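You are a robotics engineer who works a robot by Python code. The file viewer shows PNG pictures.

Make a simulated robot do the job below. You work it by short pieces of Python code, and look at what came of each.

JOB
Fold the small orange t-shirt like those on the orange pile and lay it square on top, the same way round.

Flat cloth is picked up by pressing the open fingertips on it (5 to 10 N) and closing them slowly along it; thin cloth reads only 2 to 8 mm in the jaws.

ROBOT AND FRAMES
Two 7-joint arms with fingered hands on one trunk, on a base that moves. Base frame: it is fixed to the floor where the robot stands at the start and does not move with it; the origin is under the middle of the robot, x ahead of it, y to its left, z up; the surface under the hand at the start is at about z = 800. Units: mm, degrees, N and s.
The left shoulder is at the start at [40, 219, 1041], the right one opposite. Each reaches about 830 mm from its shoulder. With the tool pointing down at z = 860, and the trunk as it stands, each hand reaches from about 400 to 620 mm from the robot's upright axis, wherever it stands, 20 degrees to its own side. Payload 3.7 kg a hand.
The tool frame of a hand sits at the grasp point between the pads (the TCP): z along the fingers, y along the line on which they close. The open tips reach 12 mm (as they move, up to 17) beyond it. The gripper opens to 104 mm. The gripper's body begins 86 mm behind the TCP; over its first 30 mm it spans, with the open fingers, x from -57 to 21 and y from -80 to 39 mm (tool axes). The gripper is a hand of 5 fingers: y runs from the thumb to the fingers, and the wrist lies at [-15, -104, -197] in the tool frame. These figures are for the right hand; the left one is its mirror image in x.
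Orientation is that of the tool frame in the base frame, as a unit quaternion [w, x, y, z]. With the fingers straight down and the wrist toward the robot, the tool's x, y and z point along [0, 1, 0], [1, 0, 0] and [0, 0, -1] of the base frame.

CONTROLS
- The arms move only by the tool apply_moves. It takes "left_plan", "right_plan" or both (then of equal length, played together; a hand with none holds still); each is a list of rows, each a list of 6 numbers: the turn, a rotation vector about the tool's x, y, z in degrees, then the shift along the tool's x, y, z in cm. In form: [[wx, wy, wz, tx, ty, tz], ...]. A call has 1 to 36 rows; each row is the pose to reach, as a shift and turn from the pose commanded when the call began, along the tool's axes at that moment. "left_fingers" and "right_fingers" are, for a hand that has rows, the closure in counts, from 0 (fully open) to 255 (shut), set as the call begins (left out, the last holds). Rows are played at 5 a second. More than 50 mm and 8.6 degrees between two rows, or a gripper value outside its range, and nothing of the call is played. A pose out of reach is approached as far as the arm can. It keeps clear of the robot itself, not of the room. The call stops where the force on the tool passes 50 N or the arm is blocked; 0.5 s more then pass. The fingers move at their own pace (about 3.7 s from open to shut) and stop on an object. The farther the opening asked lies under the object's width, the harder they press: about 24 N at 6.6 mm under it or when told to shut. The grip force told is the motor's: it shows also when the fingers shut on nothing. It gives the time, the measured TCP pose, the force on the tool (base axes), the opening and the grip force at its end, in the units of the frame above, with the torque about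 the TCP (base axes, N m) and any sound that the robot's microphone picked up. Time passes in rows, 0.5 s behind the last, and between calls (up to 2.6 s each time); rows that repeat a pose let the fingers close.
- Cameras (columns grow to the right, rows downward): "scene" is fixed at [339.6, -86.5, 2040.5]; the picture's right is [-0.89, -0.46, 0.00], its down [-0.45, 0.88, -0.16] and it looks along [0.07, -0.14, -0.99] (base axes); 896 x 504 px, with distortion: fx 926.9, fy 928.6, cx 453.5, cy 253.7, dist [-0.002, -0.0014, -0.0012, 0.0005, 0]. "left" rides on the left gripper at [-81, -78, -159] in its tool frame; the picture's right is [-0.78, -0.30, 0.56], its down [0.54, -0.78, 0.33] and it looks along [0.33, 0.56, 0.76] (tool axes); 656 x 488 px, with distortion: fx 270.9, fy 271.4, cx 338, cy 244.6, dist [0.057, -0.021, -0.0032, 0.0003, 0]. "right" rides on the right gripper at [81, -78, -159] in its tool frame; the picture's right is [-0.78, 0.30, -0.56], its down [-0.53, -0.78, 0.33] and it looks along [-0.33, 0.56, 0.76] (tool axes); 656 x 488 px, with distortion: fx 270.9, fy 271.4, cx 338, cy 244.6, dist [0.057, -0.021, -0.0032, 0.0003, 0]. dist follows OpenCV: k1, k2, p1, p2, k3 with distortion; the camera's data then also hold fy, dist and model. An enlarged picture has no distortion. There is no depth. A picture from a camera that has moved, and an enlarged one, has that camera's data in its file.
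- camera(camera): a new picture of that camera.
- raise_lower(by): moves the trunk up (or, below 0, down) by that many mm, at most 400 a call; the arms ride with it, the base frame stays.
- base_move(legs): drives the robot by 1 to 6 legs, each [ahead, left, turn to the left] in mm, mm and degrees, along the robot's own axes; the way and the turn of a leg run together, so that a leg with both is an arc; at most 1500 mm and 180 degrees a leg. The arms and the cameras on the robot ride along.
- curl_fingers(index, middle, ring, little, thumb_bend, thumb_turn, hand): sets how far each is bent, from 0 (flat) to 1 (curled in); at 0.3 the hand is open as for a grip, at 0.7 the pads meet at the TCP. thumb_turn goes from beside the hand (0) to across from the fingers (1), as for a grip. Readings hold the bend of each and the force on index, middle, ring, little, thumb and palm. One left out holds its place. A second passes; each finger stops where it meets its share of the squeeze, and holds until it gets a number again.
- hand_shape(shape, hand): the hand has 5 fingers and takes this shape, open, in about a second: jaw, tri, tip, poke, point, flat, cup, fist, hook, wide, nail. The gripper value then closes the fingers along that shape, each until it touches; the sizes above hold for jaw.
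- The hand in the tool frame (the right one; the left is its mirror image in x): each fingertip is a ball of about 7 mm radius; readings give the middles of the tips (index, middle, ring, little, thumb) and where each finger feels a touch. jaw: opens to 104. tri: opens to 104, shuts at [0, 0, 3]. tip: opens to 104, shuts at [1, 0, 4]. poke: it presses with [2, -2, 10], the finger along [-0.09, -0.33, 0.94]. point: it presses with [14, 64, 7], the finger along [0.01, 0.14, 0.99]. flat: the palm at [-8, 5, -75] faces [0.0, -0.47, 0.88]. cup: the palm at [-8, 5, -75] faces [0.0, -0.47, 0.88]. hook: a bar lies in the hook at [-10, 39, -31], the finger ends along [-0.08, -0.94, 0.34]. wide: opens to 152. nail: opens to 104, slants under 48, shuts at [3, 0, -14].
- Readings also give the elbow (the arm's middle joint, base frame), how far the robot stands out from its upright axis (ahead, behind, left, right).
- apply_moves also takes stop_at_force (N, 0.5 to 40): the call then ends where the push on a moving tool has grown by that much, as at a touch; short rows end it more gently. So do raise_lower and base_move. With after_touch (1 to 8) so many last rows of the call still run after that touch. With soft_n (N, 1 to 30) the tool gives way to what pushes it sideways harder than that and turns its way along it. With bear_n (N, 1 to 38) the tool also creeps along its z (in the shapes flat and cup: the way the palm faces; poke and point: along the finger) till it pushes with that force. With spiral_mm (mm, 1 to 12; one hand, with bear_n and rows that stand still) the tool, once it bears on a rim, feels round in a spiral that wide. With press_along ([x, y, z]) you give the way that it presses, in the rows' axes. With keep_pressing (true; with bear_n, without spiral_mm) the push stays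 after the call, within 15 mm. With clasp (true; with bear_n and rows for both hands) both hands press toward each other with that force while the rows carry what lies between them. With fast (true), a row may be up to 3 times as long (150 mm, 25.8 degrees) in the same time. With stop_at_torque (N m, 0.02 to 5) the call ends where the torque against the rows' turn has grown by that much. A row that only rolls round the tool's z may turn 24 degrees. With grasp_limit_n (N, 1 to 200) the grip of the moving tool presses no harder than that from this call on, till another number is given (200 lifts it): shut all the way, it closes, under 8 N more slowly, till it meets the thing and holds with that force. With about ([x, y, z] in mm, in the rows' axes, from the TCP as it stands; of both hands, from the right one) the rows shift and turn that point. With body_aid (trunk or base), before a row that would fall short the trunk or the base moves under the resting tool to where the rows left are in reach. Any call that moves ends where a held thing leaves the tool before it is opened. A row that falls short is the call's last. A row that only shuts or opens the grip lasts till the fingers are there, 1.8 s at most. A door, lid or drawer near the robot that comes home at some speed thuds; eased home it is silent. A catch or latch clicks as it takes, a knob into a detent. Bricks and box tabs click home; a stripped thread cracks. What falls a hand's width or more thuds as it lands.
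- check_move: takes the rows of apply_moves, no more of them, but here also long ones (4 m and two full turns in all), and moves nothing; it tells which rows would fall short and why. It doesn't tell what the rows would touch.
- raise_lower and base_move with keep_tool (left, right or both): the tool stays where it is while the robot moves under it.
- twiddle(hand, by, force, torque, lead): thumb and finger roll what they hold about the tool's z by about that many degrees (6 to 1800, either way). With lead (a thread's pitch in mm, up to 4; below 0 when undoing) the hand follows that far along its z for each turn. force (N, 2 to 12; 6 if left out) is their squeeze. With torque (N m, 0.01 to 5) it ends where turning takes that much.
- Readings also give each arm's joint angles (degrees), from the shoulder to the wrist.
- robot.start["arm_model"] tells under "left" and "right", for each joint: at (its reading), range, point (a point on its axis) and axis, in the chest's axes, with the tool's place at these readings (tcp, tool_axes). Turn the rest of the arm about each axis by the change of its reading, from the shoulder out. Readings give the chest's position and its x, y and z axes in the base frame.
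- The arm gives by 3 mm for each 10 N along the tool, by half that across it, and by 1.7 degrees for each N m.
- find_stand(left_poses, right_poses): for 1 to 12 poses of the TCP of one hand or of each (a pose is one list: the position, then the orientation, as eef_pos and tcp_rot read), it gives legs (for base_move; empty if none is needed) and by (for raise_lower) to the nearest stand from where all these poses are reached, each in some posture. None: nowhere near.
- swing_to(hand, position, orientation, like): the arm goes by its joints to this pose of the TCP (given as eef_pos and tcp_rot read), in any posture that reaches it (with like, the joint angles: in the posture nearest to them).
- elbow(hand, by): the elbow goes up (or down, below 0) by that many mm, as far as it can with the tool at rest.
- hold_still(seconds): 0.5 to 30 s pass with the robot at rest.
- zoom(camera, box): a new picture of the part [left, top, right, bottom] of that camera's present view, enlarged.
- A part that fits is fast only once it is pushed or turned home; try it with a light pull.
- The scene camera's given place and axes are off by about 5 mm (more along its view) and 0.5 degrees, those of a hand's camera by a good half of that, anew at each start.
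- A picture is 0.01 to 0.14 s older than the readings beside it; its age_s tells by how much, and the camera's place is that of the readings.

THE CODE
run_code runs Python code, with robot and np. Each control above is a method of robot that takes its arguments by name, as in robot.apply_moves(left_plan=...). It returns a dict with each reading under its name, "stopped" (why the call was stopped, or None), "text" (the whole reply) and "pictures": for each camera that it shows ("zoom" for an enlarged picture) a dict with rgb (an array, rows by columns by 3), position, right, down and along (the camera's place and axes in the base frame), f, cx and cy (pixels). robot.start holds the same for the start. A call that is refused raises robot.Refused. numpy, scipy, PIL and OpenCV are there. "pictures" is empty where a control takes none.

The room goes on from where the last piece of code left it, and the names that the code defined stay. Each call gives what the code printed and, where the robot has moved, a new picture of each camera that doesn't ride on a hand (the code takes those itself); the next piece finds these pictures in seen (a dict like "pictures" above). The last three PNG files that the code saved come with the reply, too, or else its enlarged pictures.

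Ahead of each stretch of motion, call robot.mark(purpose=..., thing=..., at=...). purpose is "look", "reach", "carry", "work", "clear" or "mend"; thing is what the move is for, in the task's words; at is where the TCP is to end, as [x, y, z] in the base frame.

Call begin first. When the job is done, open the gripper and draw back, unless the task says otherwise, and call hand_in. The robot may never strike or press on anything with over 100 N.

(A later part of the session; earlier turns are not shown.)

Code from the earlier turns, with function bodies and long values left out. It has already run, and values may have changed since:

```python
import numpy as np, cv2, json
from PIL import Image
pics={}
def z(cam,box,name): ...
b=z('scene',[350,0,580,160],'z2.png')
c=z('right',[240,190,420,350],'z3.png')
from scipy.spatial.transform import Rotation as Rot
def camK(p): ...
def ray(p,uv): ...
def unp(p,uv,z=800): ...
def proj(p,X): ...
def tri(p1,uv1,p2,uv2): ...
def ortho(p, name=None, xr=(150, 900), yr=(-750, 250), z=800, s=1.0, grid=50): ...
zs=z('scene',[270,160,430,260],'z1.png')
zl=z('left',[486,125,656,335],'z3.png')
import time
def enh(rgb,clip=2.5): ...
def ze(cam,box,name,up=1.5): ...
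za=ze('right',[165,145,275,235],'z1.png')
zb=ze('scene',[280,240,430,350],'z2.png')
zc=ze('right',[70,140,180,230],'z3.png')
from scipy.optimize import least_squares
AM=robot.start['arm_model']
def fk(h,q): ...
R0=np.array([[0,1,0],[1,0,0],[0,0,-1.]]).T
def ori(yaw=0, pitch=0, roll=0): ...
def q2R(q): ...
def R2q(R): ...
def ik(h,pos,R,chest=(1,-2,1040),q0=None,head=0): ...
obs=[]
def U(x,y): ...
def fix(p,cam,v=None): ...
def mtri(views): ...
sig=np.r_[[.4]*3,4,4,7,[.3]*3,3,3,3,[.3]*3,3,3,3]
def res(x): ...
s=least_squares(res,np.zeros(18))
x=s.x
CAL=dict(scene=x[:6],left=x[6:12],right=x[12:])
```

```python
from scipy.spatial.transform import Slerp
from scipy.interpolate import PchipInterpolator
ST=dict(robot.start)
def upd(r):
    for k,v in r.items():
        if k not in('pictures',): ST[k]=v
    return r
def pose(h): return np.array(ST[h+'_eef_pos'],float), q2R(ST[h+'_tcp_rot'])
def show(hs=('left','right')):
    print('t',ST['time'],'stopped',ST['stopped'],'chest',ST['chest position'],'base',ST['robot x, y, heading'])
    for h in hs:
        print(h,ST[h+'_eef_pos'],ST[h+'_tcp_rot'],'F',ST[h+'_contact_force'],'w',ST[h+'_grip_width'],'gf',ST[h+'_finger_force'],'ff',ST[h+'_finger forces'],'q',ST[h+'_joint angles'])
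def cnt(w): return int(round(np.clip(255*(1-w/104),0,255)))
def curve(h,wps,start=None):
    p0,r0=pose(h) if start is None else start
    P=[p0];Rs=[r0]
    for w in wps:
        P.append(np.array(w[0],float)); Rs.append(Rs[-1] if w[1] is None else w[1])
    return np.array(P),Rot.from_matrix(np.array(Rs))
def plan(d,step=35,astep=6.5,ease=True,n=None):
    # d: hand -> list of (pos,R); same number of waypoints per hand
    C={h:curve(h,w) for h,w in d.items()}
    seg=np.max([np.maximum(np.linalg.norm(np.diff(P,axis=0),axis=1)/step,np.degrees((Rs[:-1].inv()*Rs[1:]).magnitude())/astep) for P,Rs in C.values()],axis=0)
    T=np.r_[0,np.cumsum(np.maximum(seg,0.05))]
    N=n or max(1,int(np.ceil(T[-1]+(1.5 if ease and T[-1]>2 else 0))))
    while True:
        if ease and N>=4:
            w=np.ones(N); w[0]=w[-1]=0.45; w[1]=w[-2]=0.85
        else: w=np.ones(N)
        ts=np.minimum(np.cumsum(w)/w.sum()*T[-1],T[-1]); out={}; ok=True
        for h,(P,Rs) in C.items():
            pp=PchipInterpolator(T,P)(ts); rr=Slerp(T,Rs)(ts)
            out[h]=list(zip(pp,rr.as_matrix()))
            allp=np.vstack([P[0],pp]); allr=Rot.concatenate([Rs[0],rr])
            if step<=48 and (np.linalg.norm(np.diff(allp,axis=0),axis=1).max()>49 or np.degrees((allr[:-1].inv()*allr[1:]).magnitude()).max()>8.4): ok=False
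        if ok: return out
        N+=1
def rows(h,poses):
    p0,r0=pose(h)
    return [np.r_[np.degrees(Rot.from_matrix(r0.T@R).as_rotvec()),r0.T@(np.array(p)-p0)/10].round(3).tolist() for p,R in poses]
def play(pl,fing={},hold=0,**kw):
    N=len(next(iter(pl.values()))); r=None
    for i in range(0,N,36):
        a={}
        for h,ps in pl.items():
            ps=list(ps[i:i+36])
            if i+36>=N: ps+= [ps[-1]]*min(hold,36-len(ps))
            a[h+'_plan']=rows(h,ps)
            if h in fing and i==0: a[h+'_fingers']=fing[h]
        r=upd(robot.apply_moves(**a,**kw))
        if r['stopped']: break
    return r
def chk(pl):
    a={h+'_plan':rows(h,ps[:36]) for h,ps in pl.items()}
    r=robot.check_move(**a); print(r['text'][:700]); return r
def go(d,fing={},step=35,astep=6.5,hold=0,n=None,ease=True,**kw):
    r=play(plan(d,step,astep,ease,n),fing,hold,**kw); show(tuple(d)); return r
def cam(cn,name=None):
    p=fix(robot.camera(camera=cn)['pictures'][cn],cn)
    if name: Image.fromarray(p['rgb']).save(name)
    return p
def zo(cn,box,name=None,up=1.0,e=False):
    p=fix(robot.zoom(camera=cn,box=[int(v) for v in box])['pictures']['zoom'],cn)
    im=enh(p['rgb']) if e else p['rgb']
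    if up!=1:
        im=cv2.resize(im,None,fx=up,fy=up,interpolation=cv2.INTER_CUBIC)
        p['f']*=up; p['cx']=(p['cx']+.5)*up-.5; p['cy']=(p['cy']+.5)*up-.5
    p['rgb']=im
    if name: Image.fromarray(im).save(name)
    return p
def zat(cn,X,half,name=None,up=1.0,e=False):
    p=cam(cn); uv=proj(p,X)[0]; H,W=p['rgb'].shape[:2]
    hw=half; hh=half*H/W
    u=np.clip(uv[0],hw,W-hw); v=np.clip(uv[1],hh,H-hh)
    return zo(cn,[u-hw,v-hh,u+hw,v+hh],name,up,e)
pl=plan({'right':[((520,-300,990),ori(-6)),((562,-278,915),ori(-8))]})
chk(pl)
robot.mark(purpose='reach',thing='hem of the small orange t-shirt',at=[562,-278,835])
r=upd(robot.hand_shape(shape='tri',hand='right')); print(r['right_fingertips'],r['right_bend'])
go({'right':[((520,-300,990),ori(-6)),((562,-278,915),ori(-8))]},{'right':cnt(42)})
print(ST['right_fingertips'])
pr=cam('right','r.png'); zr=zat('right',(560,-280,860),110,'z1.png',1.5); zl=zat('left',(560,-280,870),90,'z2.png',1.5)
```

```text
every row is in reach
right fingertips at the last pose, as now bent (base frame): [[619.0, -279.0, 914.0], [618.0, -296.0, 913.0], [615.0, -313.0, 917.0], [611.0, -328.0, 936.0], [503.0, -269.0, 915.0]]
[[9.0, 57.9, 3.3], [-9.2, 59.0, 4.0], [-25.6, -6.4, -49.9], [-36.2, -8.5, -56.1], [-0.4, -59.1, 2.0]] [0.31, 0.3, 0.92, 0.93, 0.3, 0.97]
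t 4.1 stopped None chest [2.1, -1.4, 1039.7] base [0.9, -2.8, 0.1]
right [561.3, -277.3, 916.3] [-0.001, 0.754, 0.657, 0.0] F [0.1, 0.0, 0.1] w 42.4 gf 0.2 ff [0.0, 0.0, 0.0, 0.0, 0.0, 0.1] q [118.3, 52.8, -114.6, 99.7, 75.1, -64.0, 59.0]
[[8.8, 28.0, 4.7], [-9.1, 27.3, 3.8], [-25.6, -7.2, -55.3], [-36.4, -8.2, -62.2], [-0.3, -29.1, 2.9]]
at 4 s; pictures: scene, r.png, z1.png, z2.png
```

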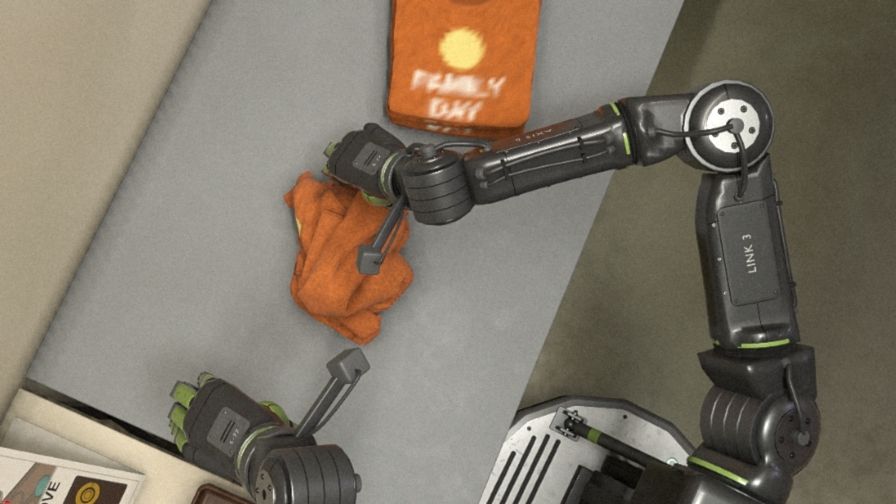

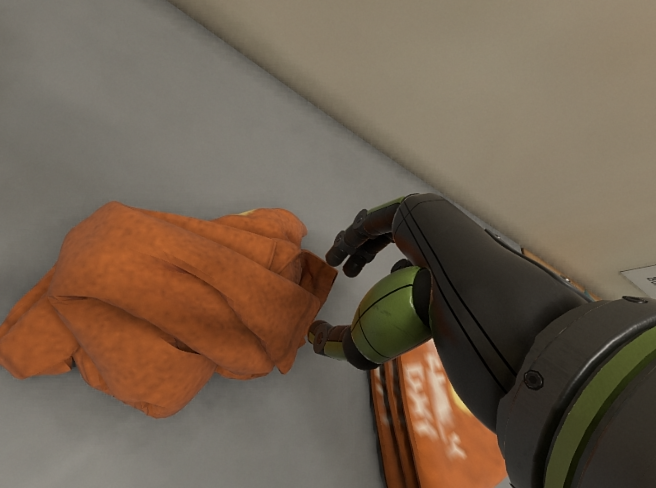

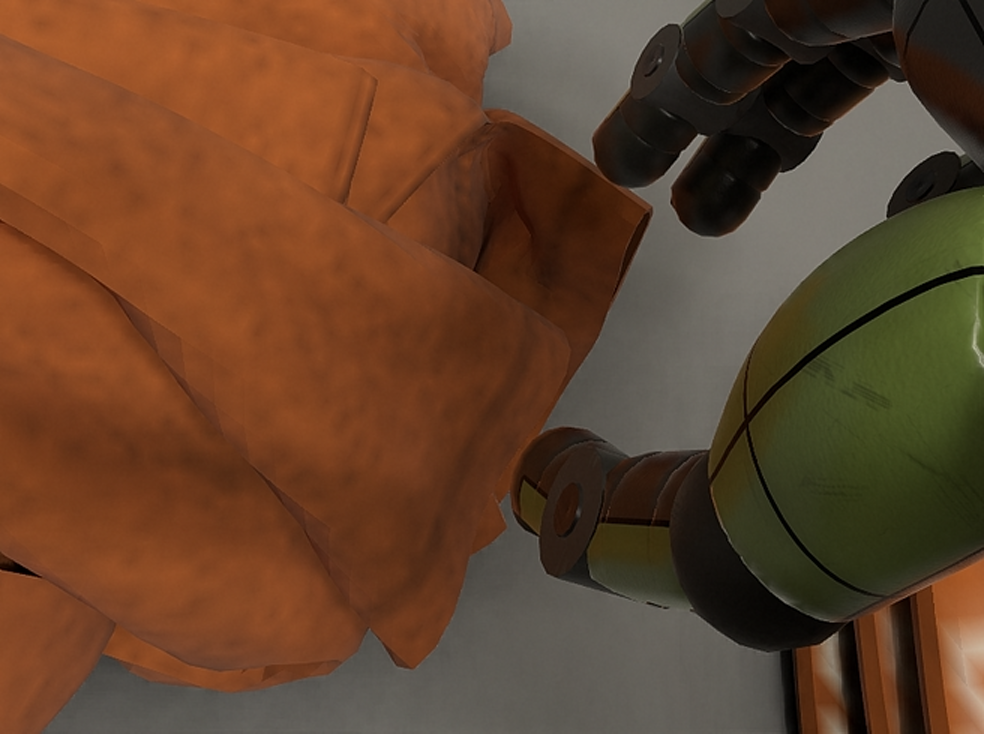

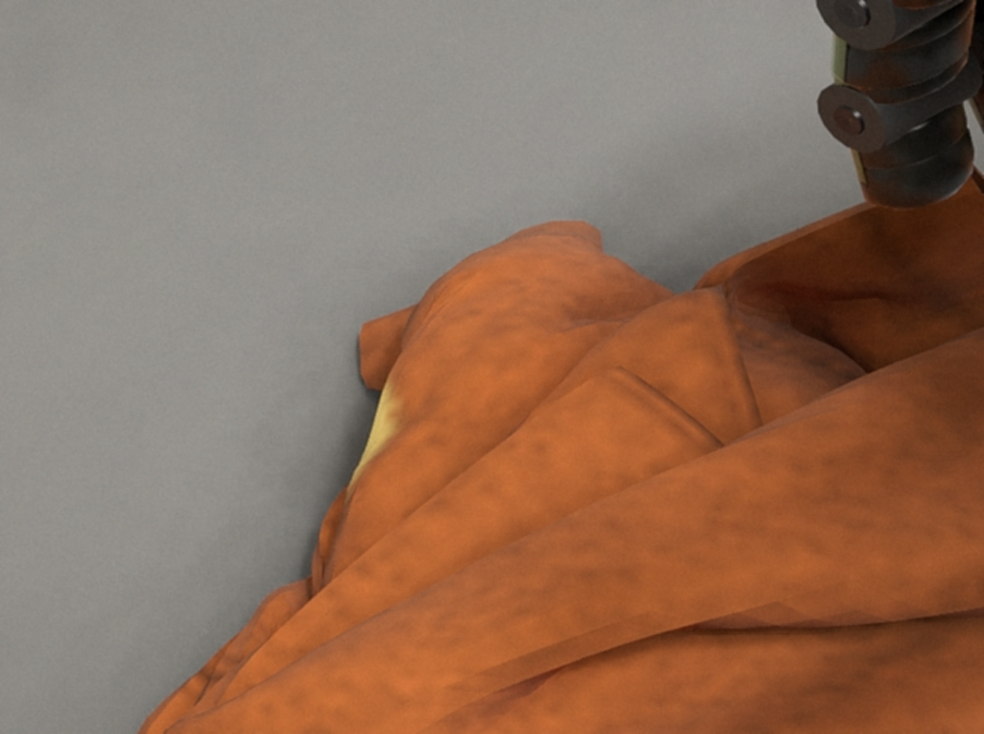

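```python
print(proj(zr,[[573.4,-300.7,854.3],[601.5,-237.6,871.5],[601.8,-303.6,871.4],[507.2,-286.2,845.7]]))
p,R=pose('right'); tips=p+np.array(ST['right_fingertips'])@R.T
print(tips); print(proj(zr,tips)); print(proj(zl,tips))
# side edge of top panel
for uv in [(345,203),(390,222),(478,272)]:
    for zz in(855,865,875): print(uv,zz,unp(zr,uv,zz),proj(zs,unp(zr,uv,zz)))
```

```text
[[579.5 347.5]
 [381.7  81.5]
 [660.7 211.8]
 [412.1 669.7]]
[[ 590.2 -272.4  911.6]
 [ 587.1 -290.   912.4]
 [ 550.7 -301.8  971.6]
 [ 548.3 -312.3  978.5]
 [ 532.4 -273.6  913.4]]
[[ 632.6  144. ]
 [ 713.3  198.1]
 [1010.7  363.3]
 [1109.6  400.7]
 [ 569.8  480.9]]
[[ 905.8  177.6]
 [1036.5  118.8]
 [1551.8  -84.5]
 [1714.8 -177.5]
 [1243.3  369.4]]
(345, 203) 855 [ 582.6 -243.   855. ] [[409.8 244.3]]
(345, 203) 865 [ 578.6 -240.4  865. ] [[414.3 252.1]]
(345, 203) 875 [ 574.5 -237.8  875. ] [[418.9 260. ]]
(390, 222) 855 [ 582.6 -252.8  855. ] [[427.8 211.2]]
(390, 222) 865 [ 578.5 -249.8  865. ] [[431.7 220.1]]
(390, 222) 875 [ 574.5 -246.8  875. ] [[435.5 229.3]]
(478, 272) 855 [ 580.  -273.7  855. ] [[474.8 145.2]]
(478, 272) 865 [ 576.1 -269.8  865. ] [[476.9 156.5]]
(478, 272) 875 [ 572.2 -265.8  875. ] [[479.1 168.1]]
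at 4 s; pictures: none, as the robot has not moved
```

```python
t0=time.time()
go({'right':[((562,-280,836),ori(-8))]},step=20)
go({'right':[((562,-280,834),ori(-8))]},{'right':255},n=1,hold=8)
print(time.time()-t0)
zr=zat('right',(560,-280,850),110,'z1.png',1.5); zl=zat('left',(560,-280,870),90,'z2.png',1.5)
```

```text
t 5.8 stopped None chest [2.0, -1.3, 1039.9] base [0.9, -2.8, 0.1]
right [562.2, -280.2, 836.5] [0.002, 0.754, 0.657, -0.001] F [0.2, -0.1, 0.5] w 42.6 gf 0.1 ff [0.0, 0.0, 0.0, 0.1, 0.0, 0.1] q [110.3, 53.0, -118.5, 101.1, 64.9, -56.5, 66.3]
t 8.1 stopped None chest [2.1, -1.4, 1039.9] base [0.9, -2.8, 0.1]
right [562.4, -280.2, 834.4] [0.001, 0.757, 0.653, -0.001] F [0.2, -0.4, 0.4] w 0.0 gf 17.4 ff [0.0, 0.0, 0.0, 0.1, 0.0, 0.0] q [110.0, 52.9, -118.5, 101.1, 64.5, -56.7, 67.1]
80.29601335525513
at 9 s; pictures: scene, z1.png, z2.png
```

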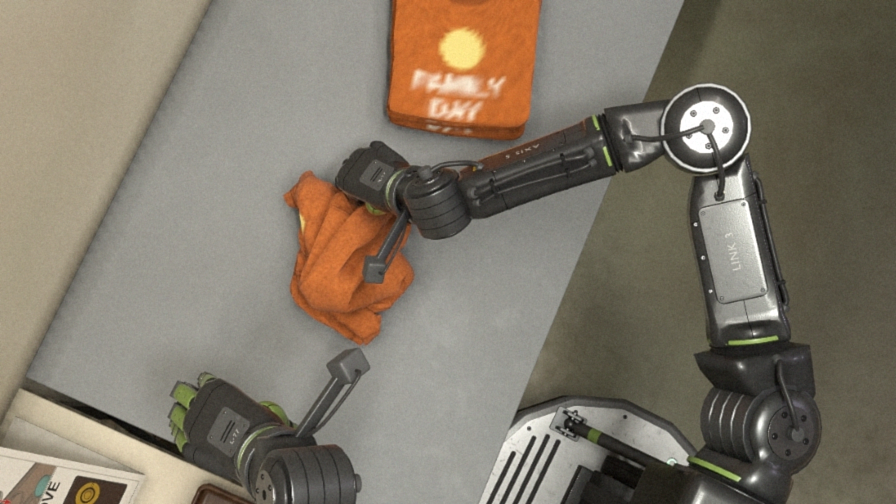

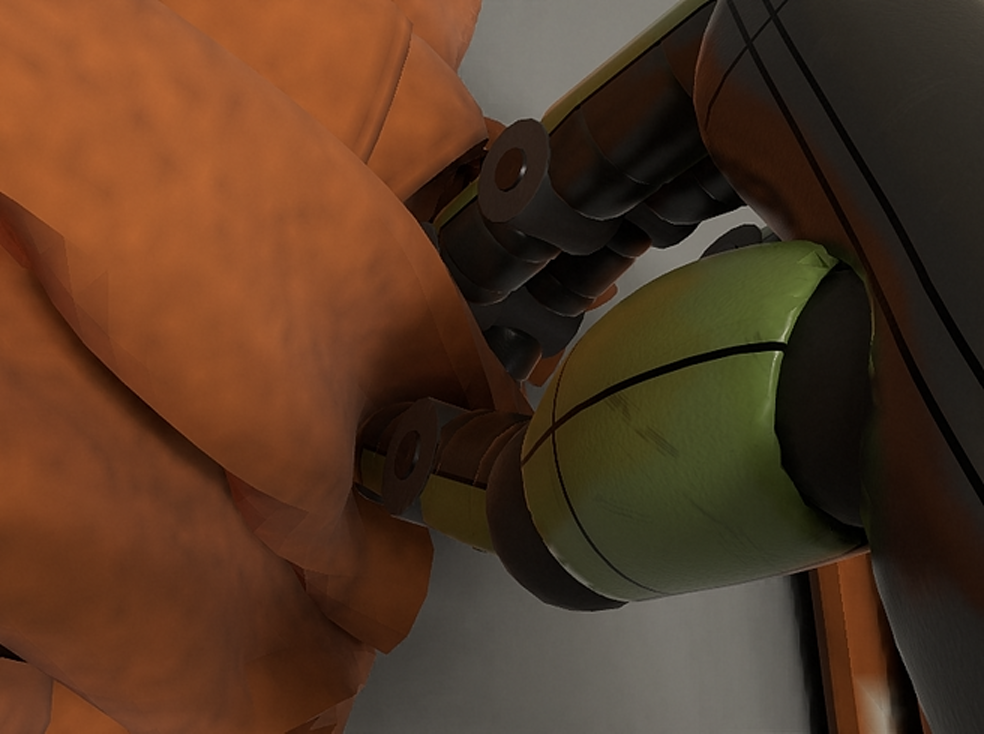

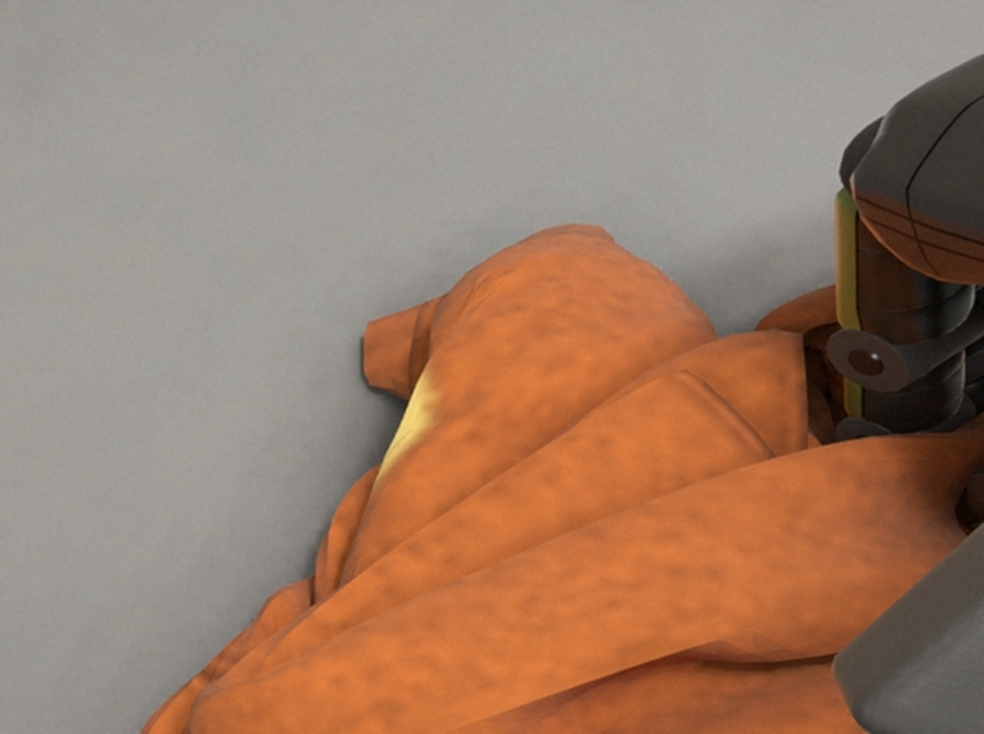

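```python
show()
robot.mark(purpose='work',thing='small orange t-shirt: lift it by the hem to open it out',at=[545,-230,1000])
go({'right':[((558,-270,900),ori(-8)),((545,-230,1000),ori(-4))]},step=30)
pr=cam('right','r.png'); pl_=cam('left','l.png')
```

```text
t 8.1 stopped None chest [2.1, -1.4, 1039.9] base [0.9, -2.8, 0.1]
left [518.8, 6.5, 1098.2] [0.002, 0.709, 0.705, 0.002] F [0.1, -0.1, 0.5] w 103.7 gf 0.1 ff [0.1, 0.0, 0.1, 0.0, 0.0, 0.1] q [112.9, 13.3, -72.6, 80.6, -106.3, 100.8, -116.6]
right [562.4, -280.2, 834.4] [0.001, 0.757, 0.653, -0.001] F [0.2, -0.4, 0.4] w 0.0 gf 17.4 ff [0.0, 0.0, 0.0, 0.1, 0.0, 0.0] q [110.0, 52.9, -118.5, 101.1, 64.5, -56.7, 67.1]
t 11.4 stopped None chest [2.2, -1.3, 1040.7] base [0.9, -2.8, 0.1]
right [544.5, -230.8, 999.4] [-0.003, 0.73, 0.684, 0.002] F [-0.1, -0.1, -0.5] w 0.0 gf 24.0 ff [0.0, 0.0, 0.1, 0.1, 0.1, 0.1] q [125.7, 48.0, -109.5, 98.9, 84.5, -71.5, 55.4]
at 12 s; pictures: scene, r.png, l.png
```

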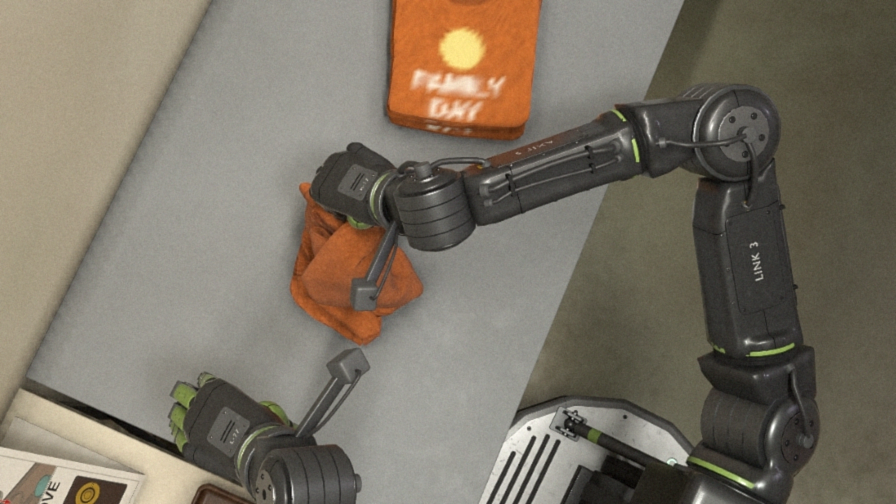

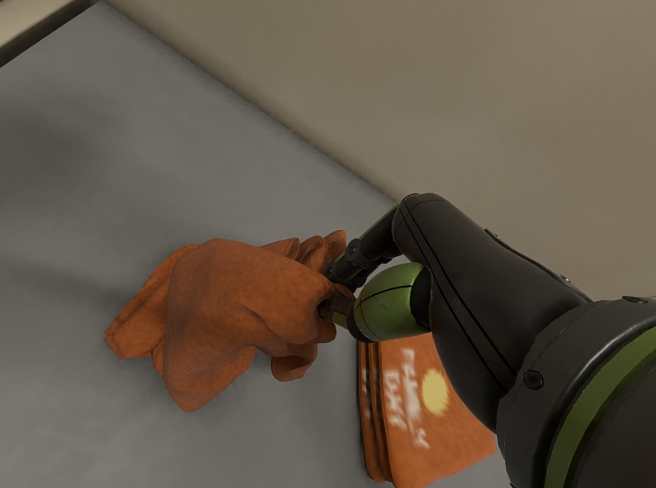

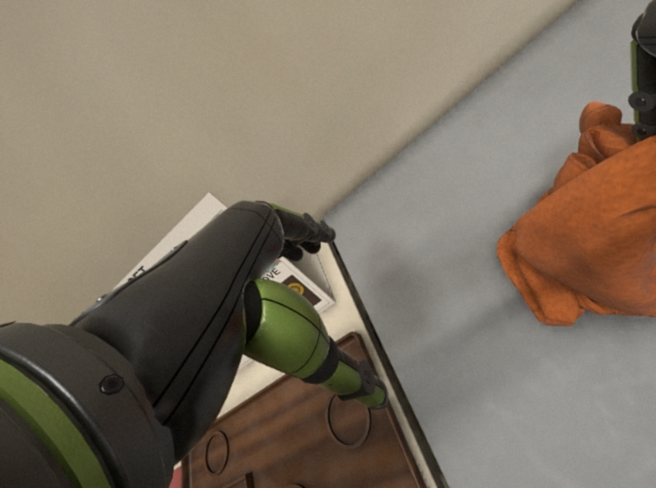

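```python
d={'right':[((545,-200,1180),ori(5,20)),((560,-200,1380),ori(15,50))],
   'left':[((500,30,1100),ori(-28,20)),((480,40,1110),ori(-58,45))]}
pl=plan(d,step=38)
r=chk(pl)
def simq(h,poses):
    q=np.array(ST[h+'_joint angles']); out=[]
    for p,R in poses:
        q,e=ik(h,p,R,ST['chest position'],q,ST['robot x, y, heading'][2]); out.append((q,e))
    return out
for h in pl: 
    o=simq(h,pl[h]); print(h,o[-1],max(e for q,e in o),fk(h,o[-1][0])[2][3])
```

```text
every row is in reach
left fingertips at the last pose, as now bent (base frame): [[497.0, 2.0, 1150.0], [512.0, 10.0, 1150.0], [525.0, 20.0, 1154.0], [530.0, 42.0, 1165.0], [458.0, 75.0, 1068.0]]
right fingertips at the last pose, as now bent (base frame): [[561.0, -189.0, 1380.0], [566.0, -205.0, 1380.0], [513.0, -236.0, 1419.0], [513.0, -249.0, 1421.0], [555.0, -200.0, 1370.0]]
right (array([141.5,  43.6, -90.9,  78.4,  82.3, -51.8,  32.1]), np.float64(0.00013239847822945974)) 0.0002194873304998731 [ 190.4 -421.2  191.8]
left (array([  82.3,   49. ,  -52.7,  114.3,  -93.5,   39.5, -169.2]), np.float64(0.00047512697937476654)) 0.0007344822074598857 [258.3 450.1 -17.5]
at 12 s; pictures: scene
```

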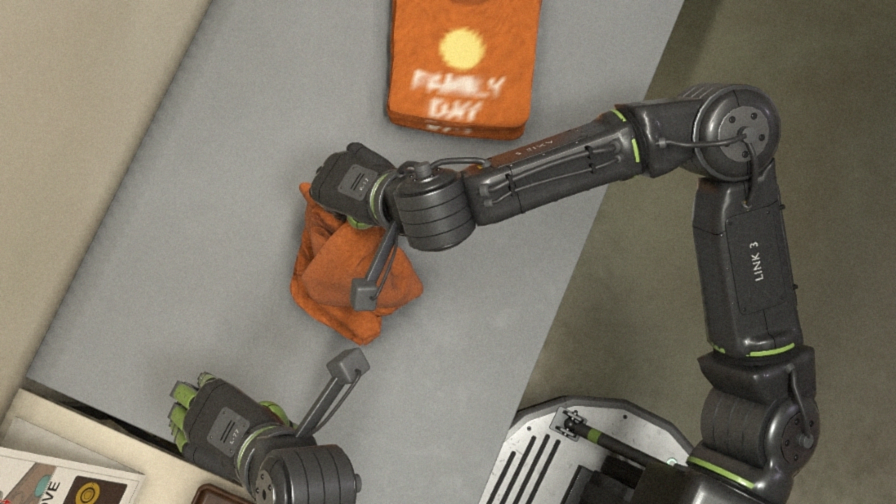

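```python
robot.mark(purpose='work',thing='small orange t-shirt: lift it by the hem so that it hangs open',at=[560,-200,1380])
d={'right':[((545,-200,1180),ori(5,20)),((560,-200,1380),ori(15,50))],
   'left':[((505,30,1115),ori(-27,20)),((490,40,1140),ori(-55,42))]}
go(d,step=38); print(ST['left_elbow'])
pr=cam('right','r.png'); pl_=cam('left','l.png')
```

```text
t 16.0 stopped None chest [1.4, -0.4, 1039.9] base [0.9, -2.8, 0.1]
right [558.5, -198.3, 1379.5] [0.258, 0.552, 0.719, 0.334] F [-0.1, -0.4, -0.5] w 0.0 gf 23.9 ff [0.1, 0.0, 0.0, 0.1, 0.1, 0.1] q [142.0, 43.1, -91.0, 78.4, 82.3, -52.1, 32.4]
left [488.6, 40.8, 1140.8] [0.342, 0.89, 0.281, 0.11] F [-0.5, 0.0, 0.3] w 103.7 gf 0.0 ff [0.0, 0.0, 0.0, 0.0, 0.1, 0.0] q [88.7, 45.7, -52.0, 110.3, -94.8, 47.5, -164.9]
[273.1, 434.9, 1047.8]
at 16 s; pictures: scene, r.png, l.png
```

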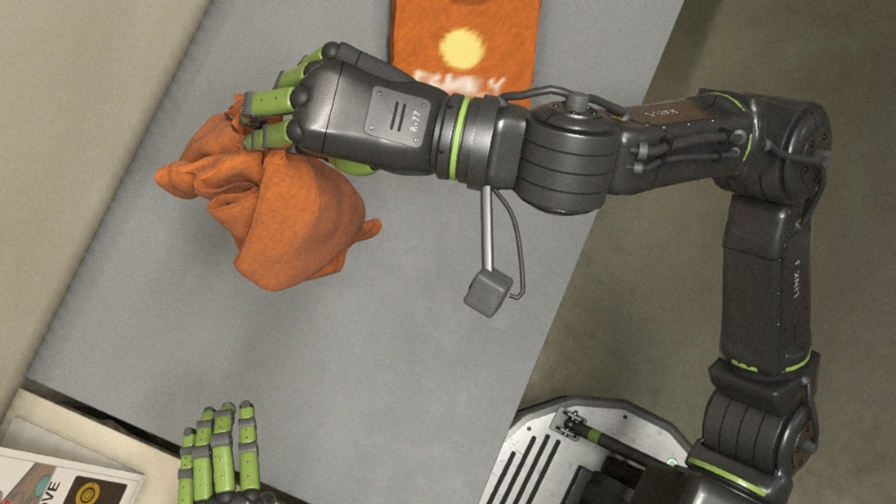

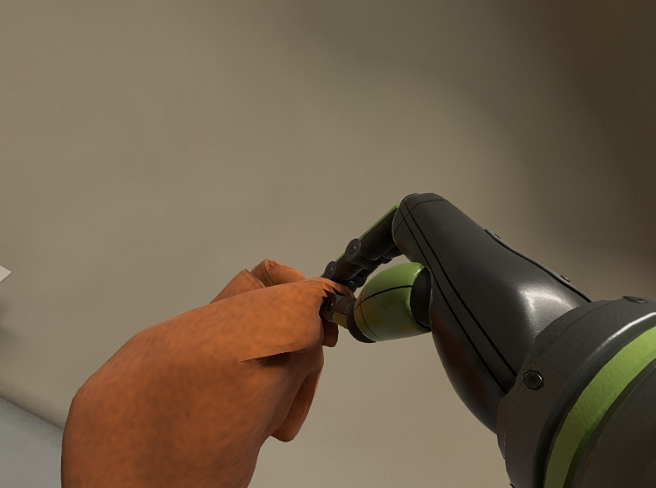

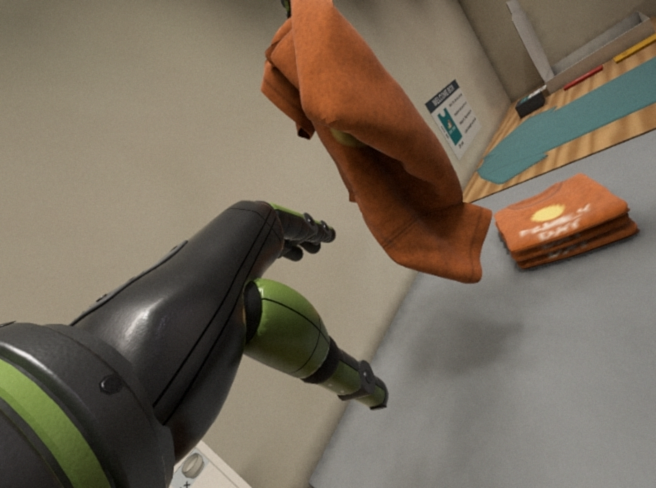

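```python
def upright(p,X,name=None,f=1000,size=(700,900),e=False):
    K,d,R,t=camK(p); a=np.array(X,float)-t; a/=np.linalg.norm(a)
    rt=np.cross(a,[0,0,1.]); rt/=np.linalg.norm(rt); dn=np.cross(a,rt)
    W,H=size; u,v=np.meshgrid(np.arange(W),np.arange(H))
    P=t+1000*(a+np.outer((u.ravel()-W/2)/f,rt)+np.outer((v.ravel()-H/2)/f,dn))
    uv=proj(p,P).astype(np.float32)
    im=cv2.remap(p['rgb'],uv[:,0].reshape(H,W),uv[:,1].reshape(H,W),cv2.INTER_CUBIC)
    if e: im=enh(im)
    if name: Image.fromarray(im).save(name)
    return dict(rgb=im,position=t,right=rt,down=dn,along=a,f=f,cx=W/2,cy=H/2)
def mosaic(cn,X,name=None,f=1000,size=(700,900),tile=150,e=False):
    # upright view put together from several enlarged pictures
    p=cam(cn); base=upright(p,X,None,f,size); H0,W0=p['rgb'].shape[:2]
    W,H=size; u,v=np.meshgrid(np.arange(W),np.arange(H))
    P=base['position']+1000*(base['along']+np.outer((u.ravel()-W/2)/f,base['right'])+np.outer((v.ravel()-H/2)/f,base['down']))
    uv0=proj(p,P); ok=(uv0[:,0]>=0)&(uv0[:,0]<W0)&(uv0[:,1]>=0)&(uv0[:,1]<H0)
    out=base['rgb'].reshape(-1,3).copy(); done=~ok
    tw=tile; th=tile*H0/W0
    lo=uv0[ok].min(0); hi=uv0[ok].max(0)
    for x0 in np.arange(lo[0],hi[0],tw*.9):
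        for y0 in np.arange(lo[1],hi[1],th*.9):
            x1=min(max(x0-4,0),W0-tw); y1=min(max(y0-4,0),H0-th)
            m=(~done)&(uv0[:,0]>=x1)&(uv0[:,0]<x1+tw)&(uv0[:,1]>=y1)&(uv0[:,1]<y1+th)
            if m.sum()<200: continue
            q=zo(cn,[x1,y1,x1+tw,y1+th]); uv=proj(q,P).astype(np.float32); h,w=q['rgb'].shape[:2]
            im=cv2.remap(q['rgb'],uv[:,0].reshape(H,W),uv[:,1].reshape(H,W),cv2.INTER_LINEAR).reshape(-1,3)
            m=(~done)&(uv[:,0]>=1)&(uv[:,0]<w-2)&(uv[:,1]>=1)&(uv[:,1]<h-2)
            out[m]=im[m]; done|=m
    im=out.reshape(H,W,3)
    if e: im=enh(im)
    base['rgb']=im
    if name: Image.fromarray(im).save(name)
    return base
t0=time.time()
ml=mosaic('left',(570,-190,1190),'z1.png',f=900,size=(700,1000),tile=220,e=True)
print(time.time()-t0)
zs=zo('scene',[140,70,400,300],'z2.png',1.4,True)
zr=zo('right',[180,230,400,460],'z3.png',1.5,True)
```

```text
14.347098350524902
at 17 s; pictures: z1.png, z2.png, z3.png
```

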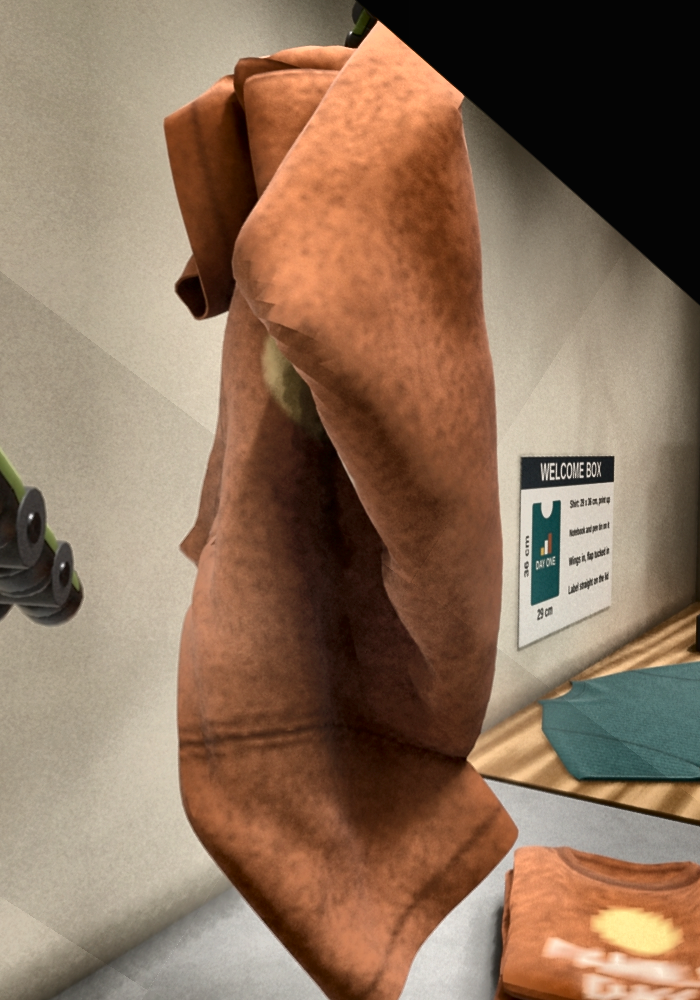

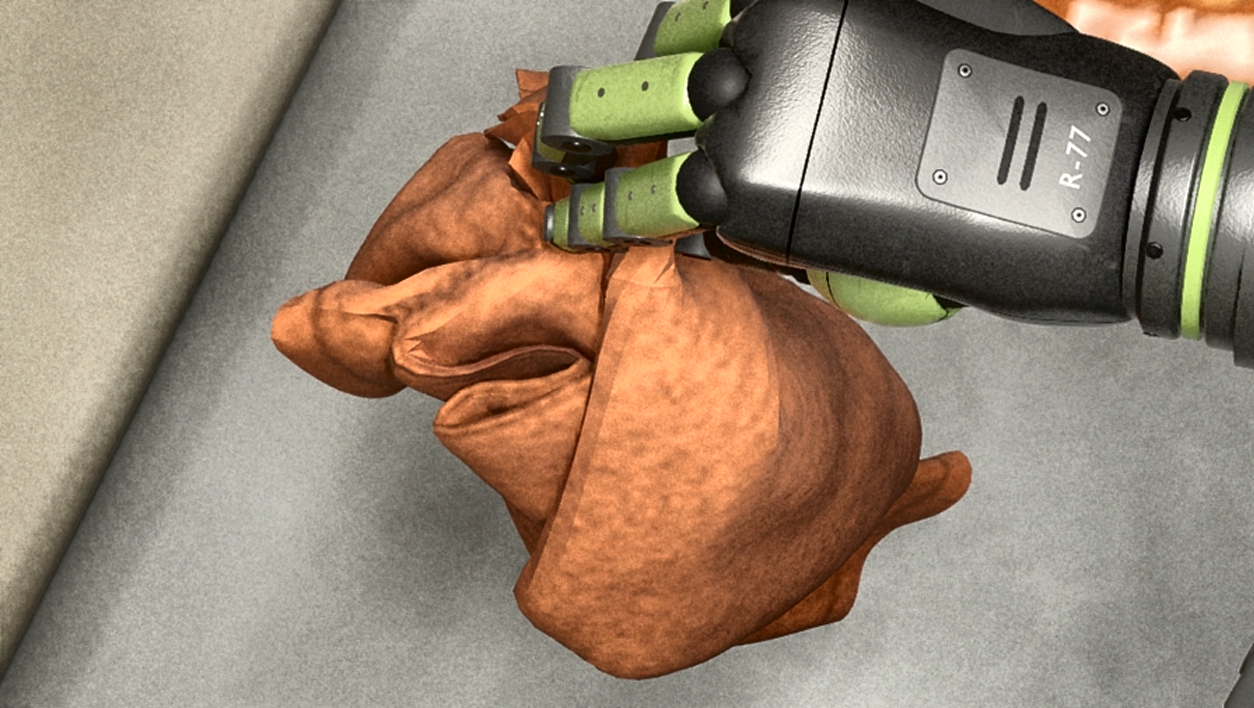

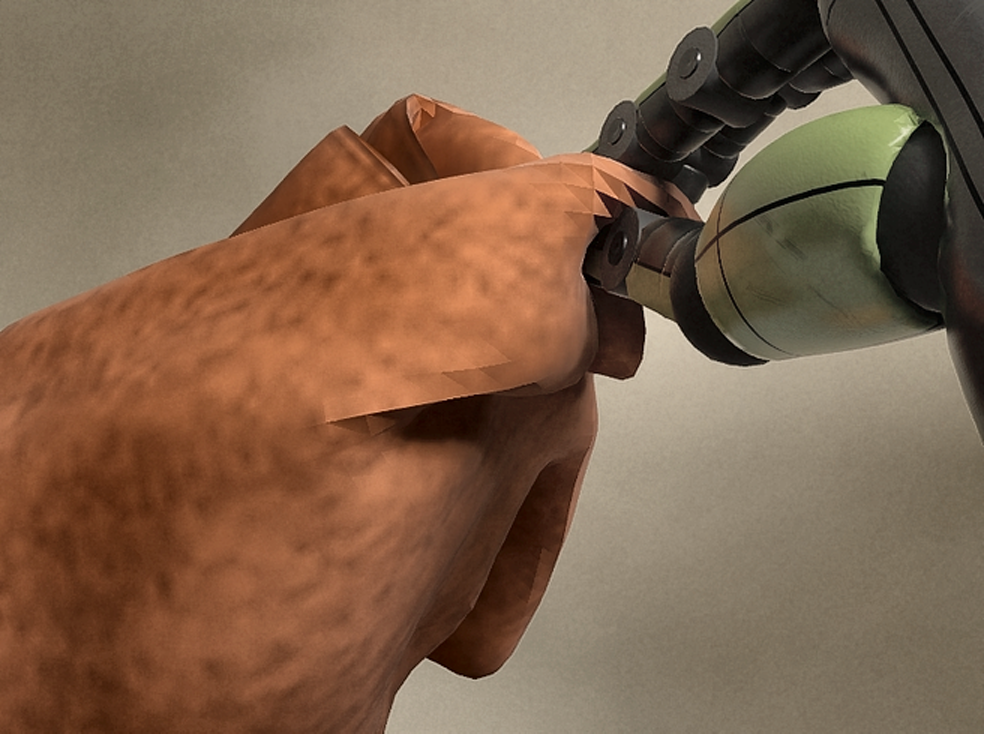

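```python
zl2=zo('left',[340,170,510,297],'z1.png',1.5,True)
for a_,b_ in [((518,835),(968,468)),((235,250),(515,590)),((165,120),(272,325)),((236,60),(398,350))]:
    print(tri(ml,a_,zs,b_))
# epipolar line of the shoulder point in the scene zoom
im=zs['rgb'].copy()
for uv,col in [((180,745),(255,0,0)),((183,810),(0,255,0)),((468,760),(0,0,255)),((183,548),(255,0,255)),((370,1030),(0,255,255))]:
    t,v=ray(ml,uv)
    for s_ in range(300,560,20):
        X=t+v[0]*s_; q=proj(zs,X)[0]; cv2.circle(im,tuple(int(k) for k in q),3,col,-1)
        if s_%100==0: cv2.putText(im,str(s_),tuple(int(k) for k in q),0,.5,col,1); print(uv,s_,X)
Image.fromarray(im).save('z2.png')
```

```text
(array([ 504.6, -229.9, 1042. ]), np.float64(4.056676100924266))
(array([ 558.2, -110.1, 1282.6]), np.float64(5.059918541348337))
(array([ 625. , -137.9, 1351.5]), np.float64(7.1915827516823585))
(array([ 588.3, -144.5, 1369.1]), np.float64(8.66520399739311))
(180, 745) 300 [ 541.9  -64.2 1117.3]
(180, 745) 400 [ 612.9 -128.  1087.5]
(180, 745) 500 [ 683.9 -191.7 1057.8]
(183, 810) 300 [ 536.6  -60.4 1098.8]
(183, 810) 400 [ 605.9 -123.  1062.9]
(183, 810) 500 [ 675.1 -185.5 1027. ]
(468, 760) 300 [ 469.8 -120.2 1112.2]
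(468, 760) 400 [ 516.8 -202.6 1080.7]
(468, 760) 500 [ 563.8 -285.1 1049.2]
(183, 548) 300 [ 550.1  -73.5 1178.6]
(183, 548) 400 [ 623.8 -140.4 1169.3]
(183, 548) 500 [ 697.6 -207.3 1160. ]
(370, 1030) 300 [ 476.7  -76.8 1043.8]
(370, 1030) 400 [ 526.  -144.8  989.5]
(370, 1030) 500 [ 575.3 -212.8  935.2]
at 17 s; pictures: z1.png, z2.png
```

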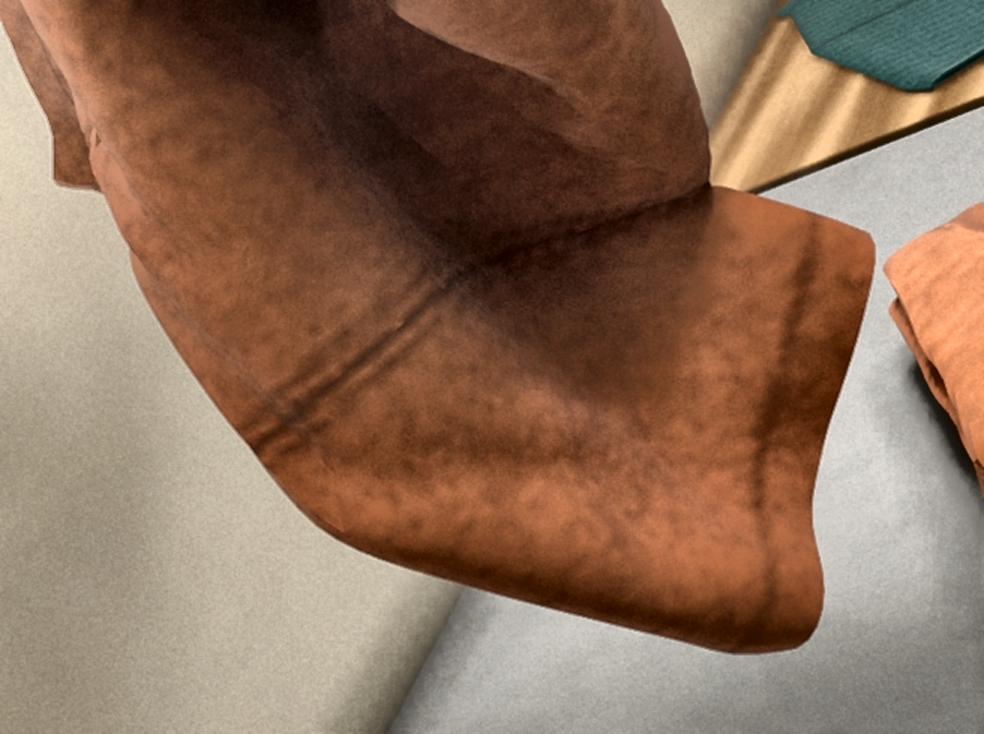

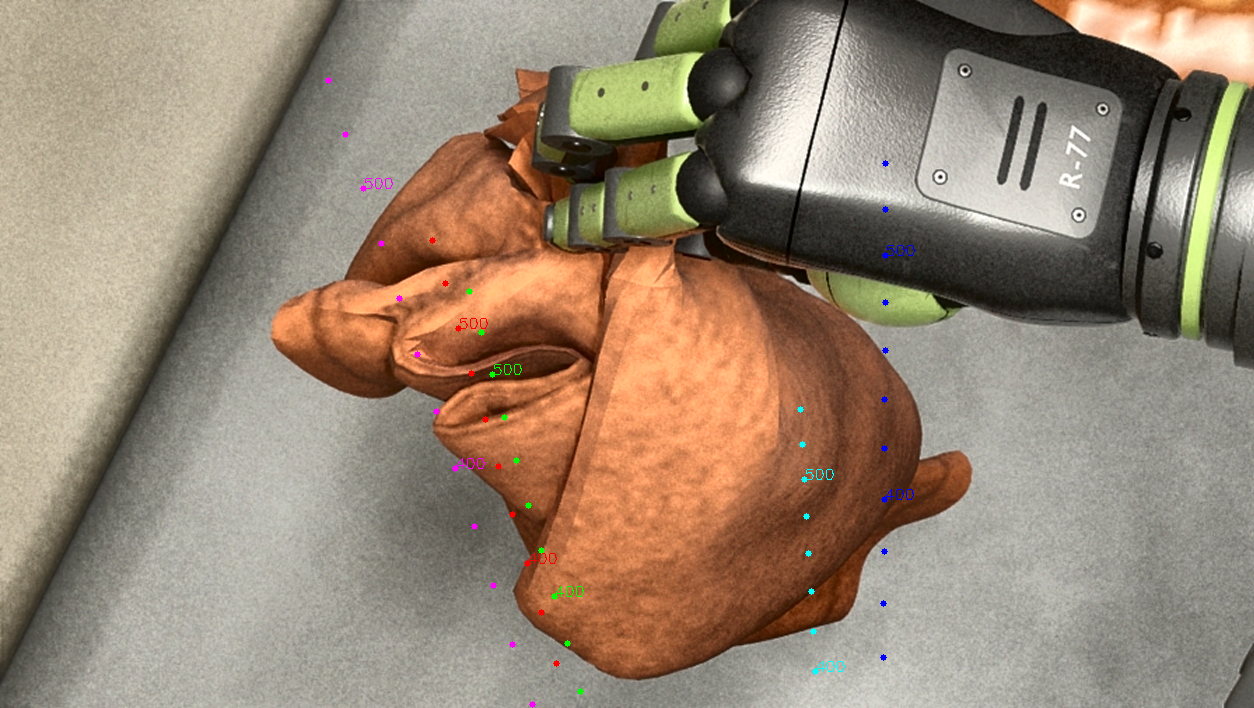

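```python
def side(h,head,down=0,roll=0):
    # fingers point along heading, pitched down; thumb on the inner side (handshake). roll>0 turns palm downward
    a=np.radians(head);p=np.radians(down)
    z=np.array([np.cos(a)*np.cos(p),np.sin(a)*np.cos(p),-np.sin(p)])
    sg=1 if h=='left' else -1
    y=sg*np.array([-np.sin(a),np.cos(a),0]); x=np.cross(y,z)
    R=np.c_[x,y,z]
    return R@Rot.from_euler('z',sg*roll,degrees=True).as_matrix()
print(side('left',0,0,30)[:,1], side('right',0,0,30)[:,1])
d={'right':[((545,-215,1345),ori(62,50))],'left':[((510,-15,1070),side('left',-70,20))]}
pl=plan(d,step=30,astep=6); chk(pl)
for h in pl: 
    o=simq(h,pl[h]); print(h,len(o),o[-1],max(e for q,e in o),fk(h,o[-1][0])[2][3])
```

```text
[0.  0.9 0.5] [ 0.  -0.9  0.5]
every row is in reach
left fingertips at the last pose, as now bent (base frame): [[566.0, 0.0, 1075.0], [565.0, 5.0, 1059.0], [563.0, 15.0, 1044.0], [552.0, 35.0, 1037.0], [455.0, -37.0, 1070.0]]
right fingertips at the last pose, as now bent (base frame): [[540.0, -207.0, 1345.0], [555.0, -214.0, 1346.0], [542.0, -274.0, 1385.0], [551.0, -283.0, 1387.0], [544.0, -219.0, 1335.0]]
right 16 (array([119.6,  39.9, -62.5,  45.4, 135.2, -72.5, -36.2]), np.float64(0.0002849335321730725)) 0.0005117098328696238 [ 255.5 -406.9  135.5]
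left 16 (array([  67.2,   27.7,  -45.6,  122.1, -145.5,   74.5,  -60.9]), np.float64(0.0001184604444312278)) 0.0006529562432155519 [309.2 355.9 -98.1]
at 17 s; pictures: scene
```

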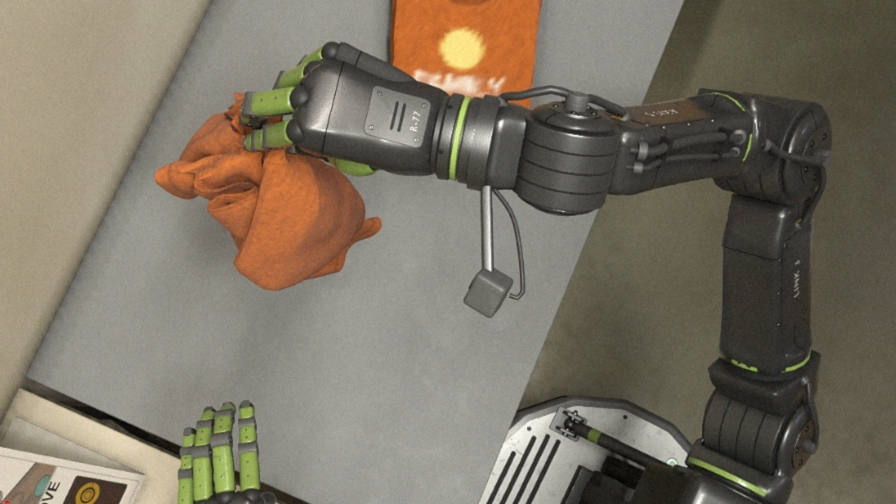

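```python
a1=ortho(fix(pics['left'],'left'),None,xr=(150,950),yr=(-50,650))
a2=ortho(fix(pics['scene'],'scene'),None,xr=(150,950),yr=(-50,650))
Image.fromarray(np.hstack([a1,a2])).save('o1.png')
for roll,down in((0,20),(25,25),(35,30),(0,35)):
    d={'left':[((510,-15,1090),side('left',-70,down,roll))]}
    o=simq('left',plan(d)['left']); print(roll,down,o[-1],fk('left',o[-1][0])[2][3])
```

```text
0 20 (array([  71.2,   27.7,  -45.8,  120.8, -142.8,   75.5,  -60.2]), np.float64(0.00012710133464807424)) [315.4 355.8 -79.4]
25 25 (array([  66.4,   30.7,  -44.5,  120.9, -145.4,   60.4,  -85. ]), np.float64(0.00018988097753730893)) [301.  370.9 -98.6]
35 30 (array([  69.1,   33.2,  -46.5,  118.9, -140.1,   54.9,  -96.6]), np.float64(0.0002067015175455368)) [299.2 382.2 -84.6]
0 35 (array([  85.1,   27.2,  -53.3,  114.2, -130.5,   84. ,  -65.2]), np.float64(9.926117908376812e-05)) [328.2 351.7 -12.5]
at 17 s; pictures: o1.png
```

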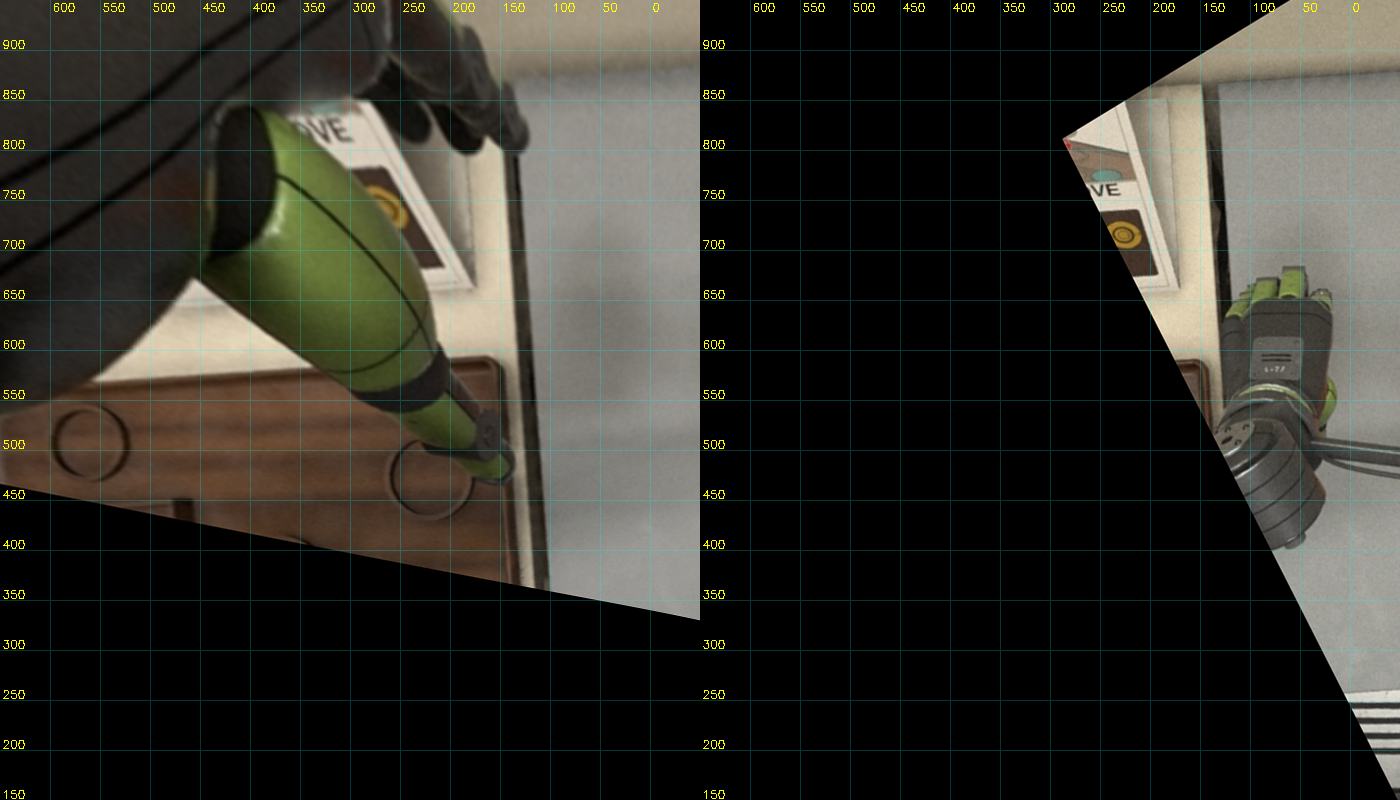

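```python
robot.mark(purpose='reach',thing='free shoulder of the small orange t-shirt',at=[531,-135,1050])
upd(robot.hand_shape(shape='tri',hand='left'))
d={'right':[((545,-215,1345),ori(62,50))],'left':[((510,-15,1085),side('left',-70,25))]}
go(d,{'left':cnt(70)},step=30,astep=6,hold=3); print(ST['left_elbow'])
pl_=cam('left','l.png')
ml=mosaic('left',(540,-150,1090),'z1.png',f=700,size=(800,900),tile=330,e=True)
zs=zo('scene',[190,70,450,300],'z2.png',1.4,True)
```

```text
t 22.6 stopped None chest [2.0, -0.9, 1040.9] base [0.9, -2.8, 0.1]
right [545.6, -215.7, 1345.3] [0.102, 0.218, 0.879, 0.411] F [-0.2, -0.2, -0.5] w 0.0 gf 24.2 ff [0.0, 0.1, 0.0, 0.1, 0.0, 0.0] q [119.9, 39.8, -62.6, 45.7, 135.3, -72.3, -36.0]
left [510.2, -15.3, 1085.2] [0.441, 0.486, 0.688, -0.31] F [-1.5, 0.2, 1.1] w 70.2 gf 0.1 ff [0.0, 0.0, 0.0, 0.0, 0.0, 0.1] q [76.3, 29.8, -49.6, 119.9, -138.2, 76.6, -60.5]
[317.9, 363.8, 986.9]
at 24 s; pictures: scene, l.png, z1.png, z2.png
```

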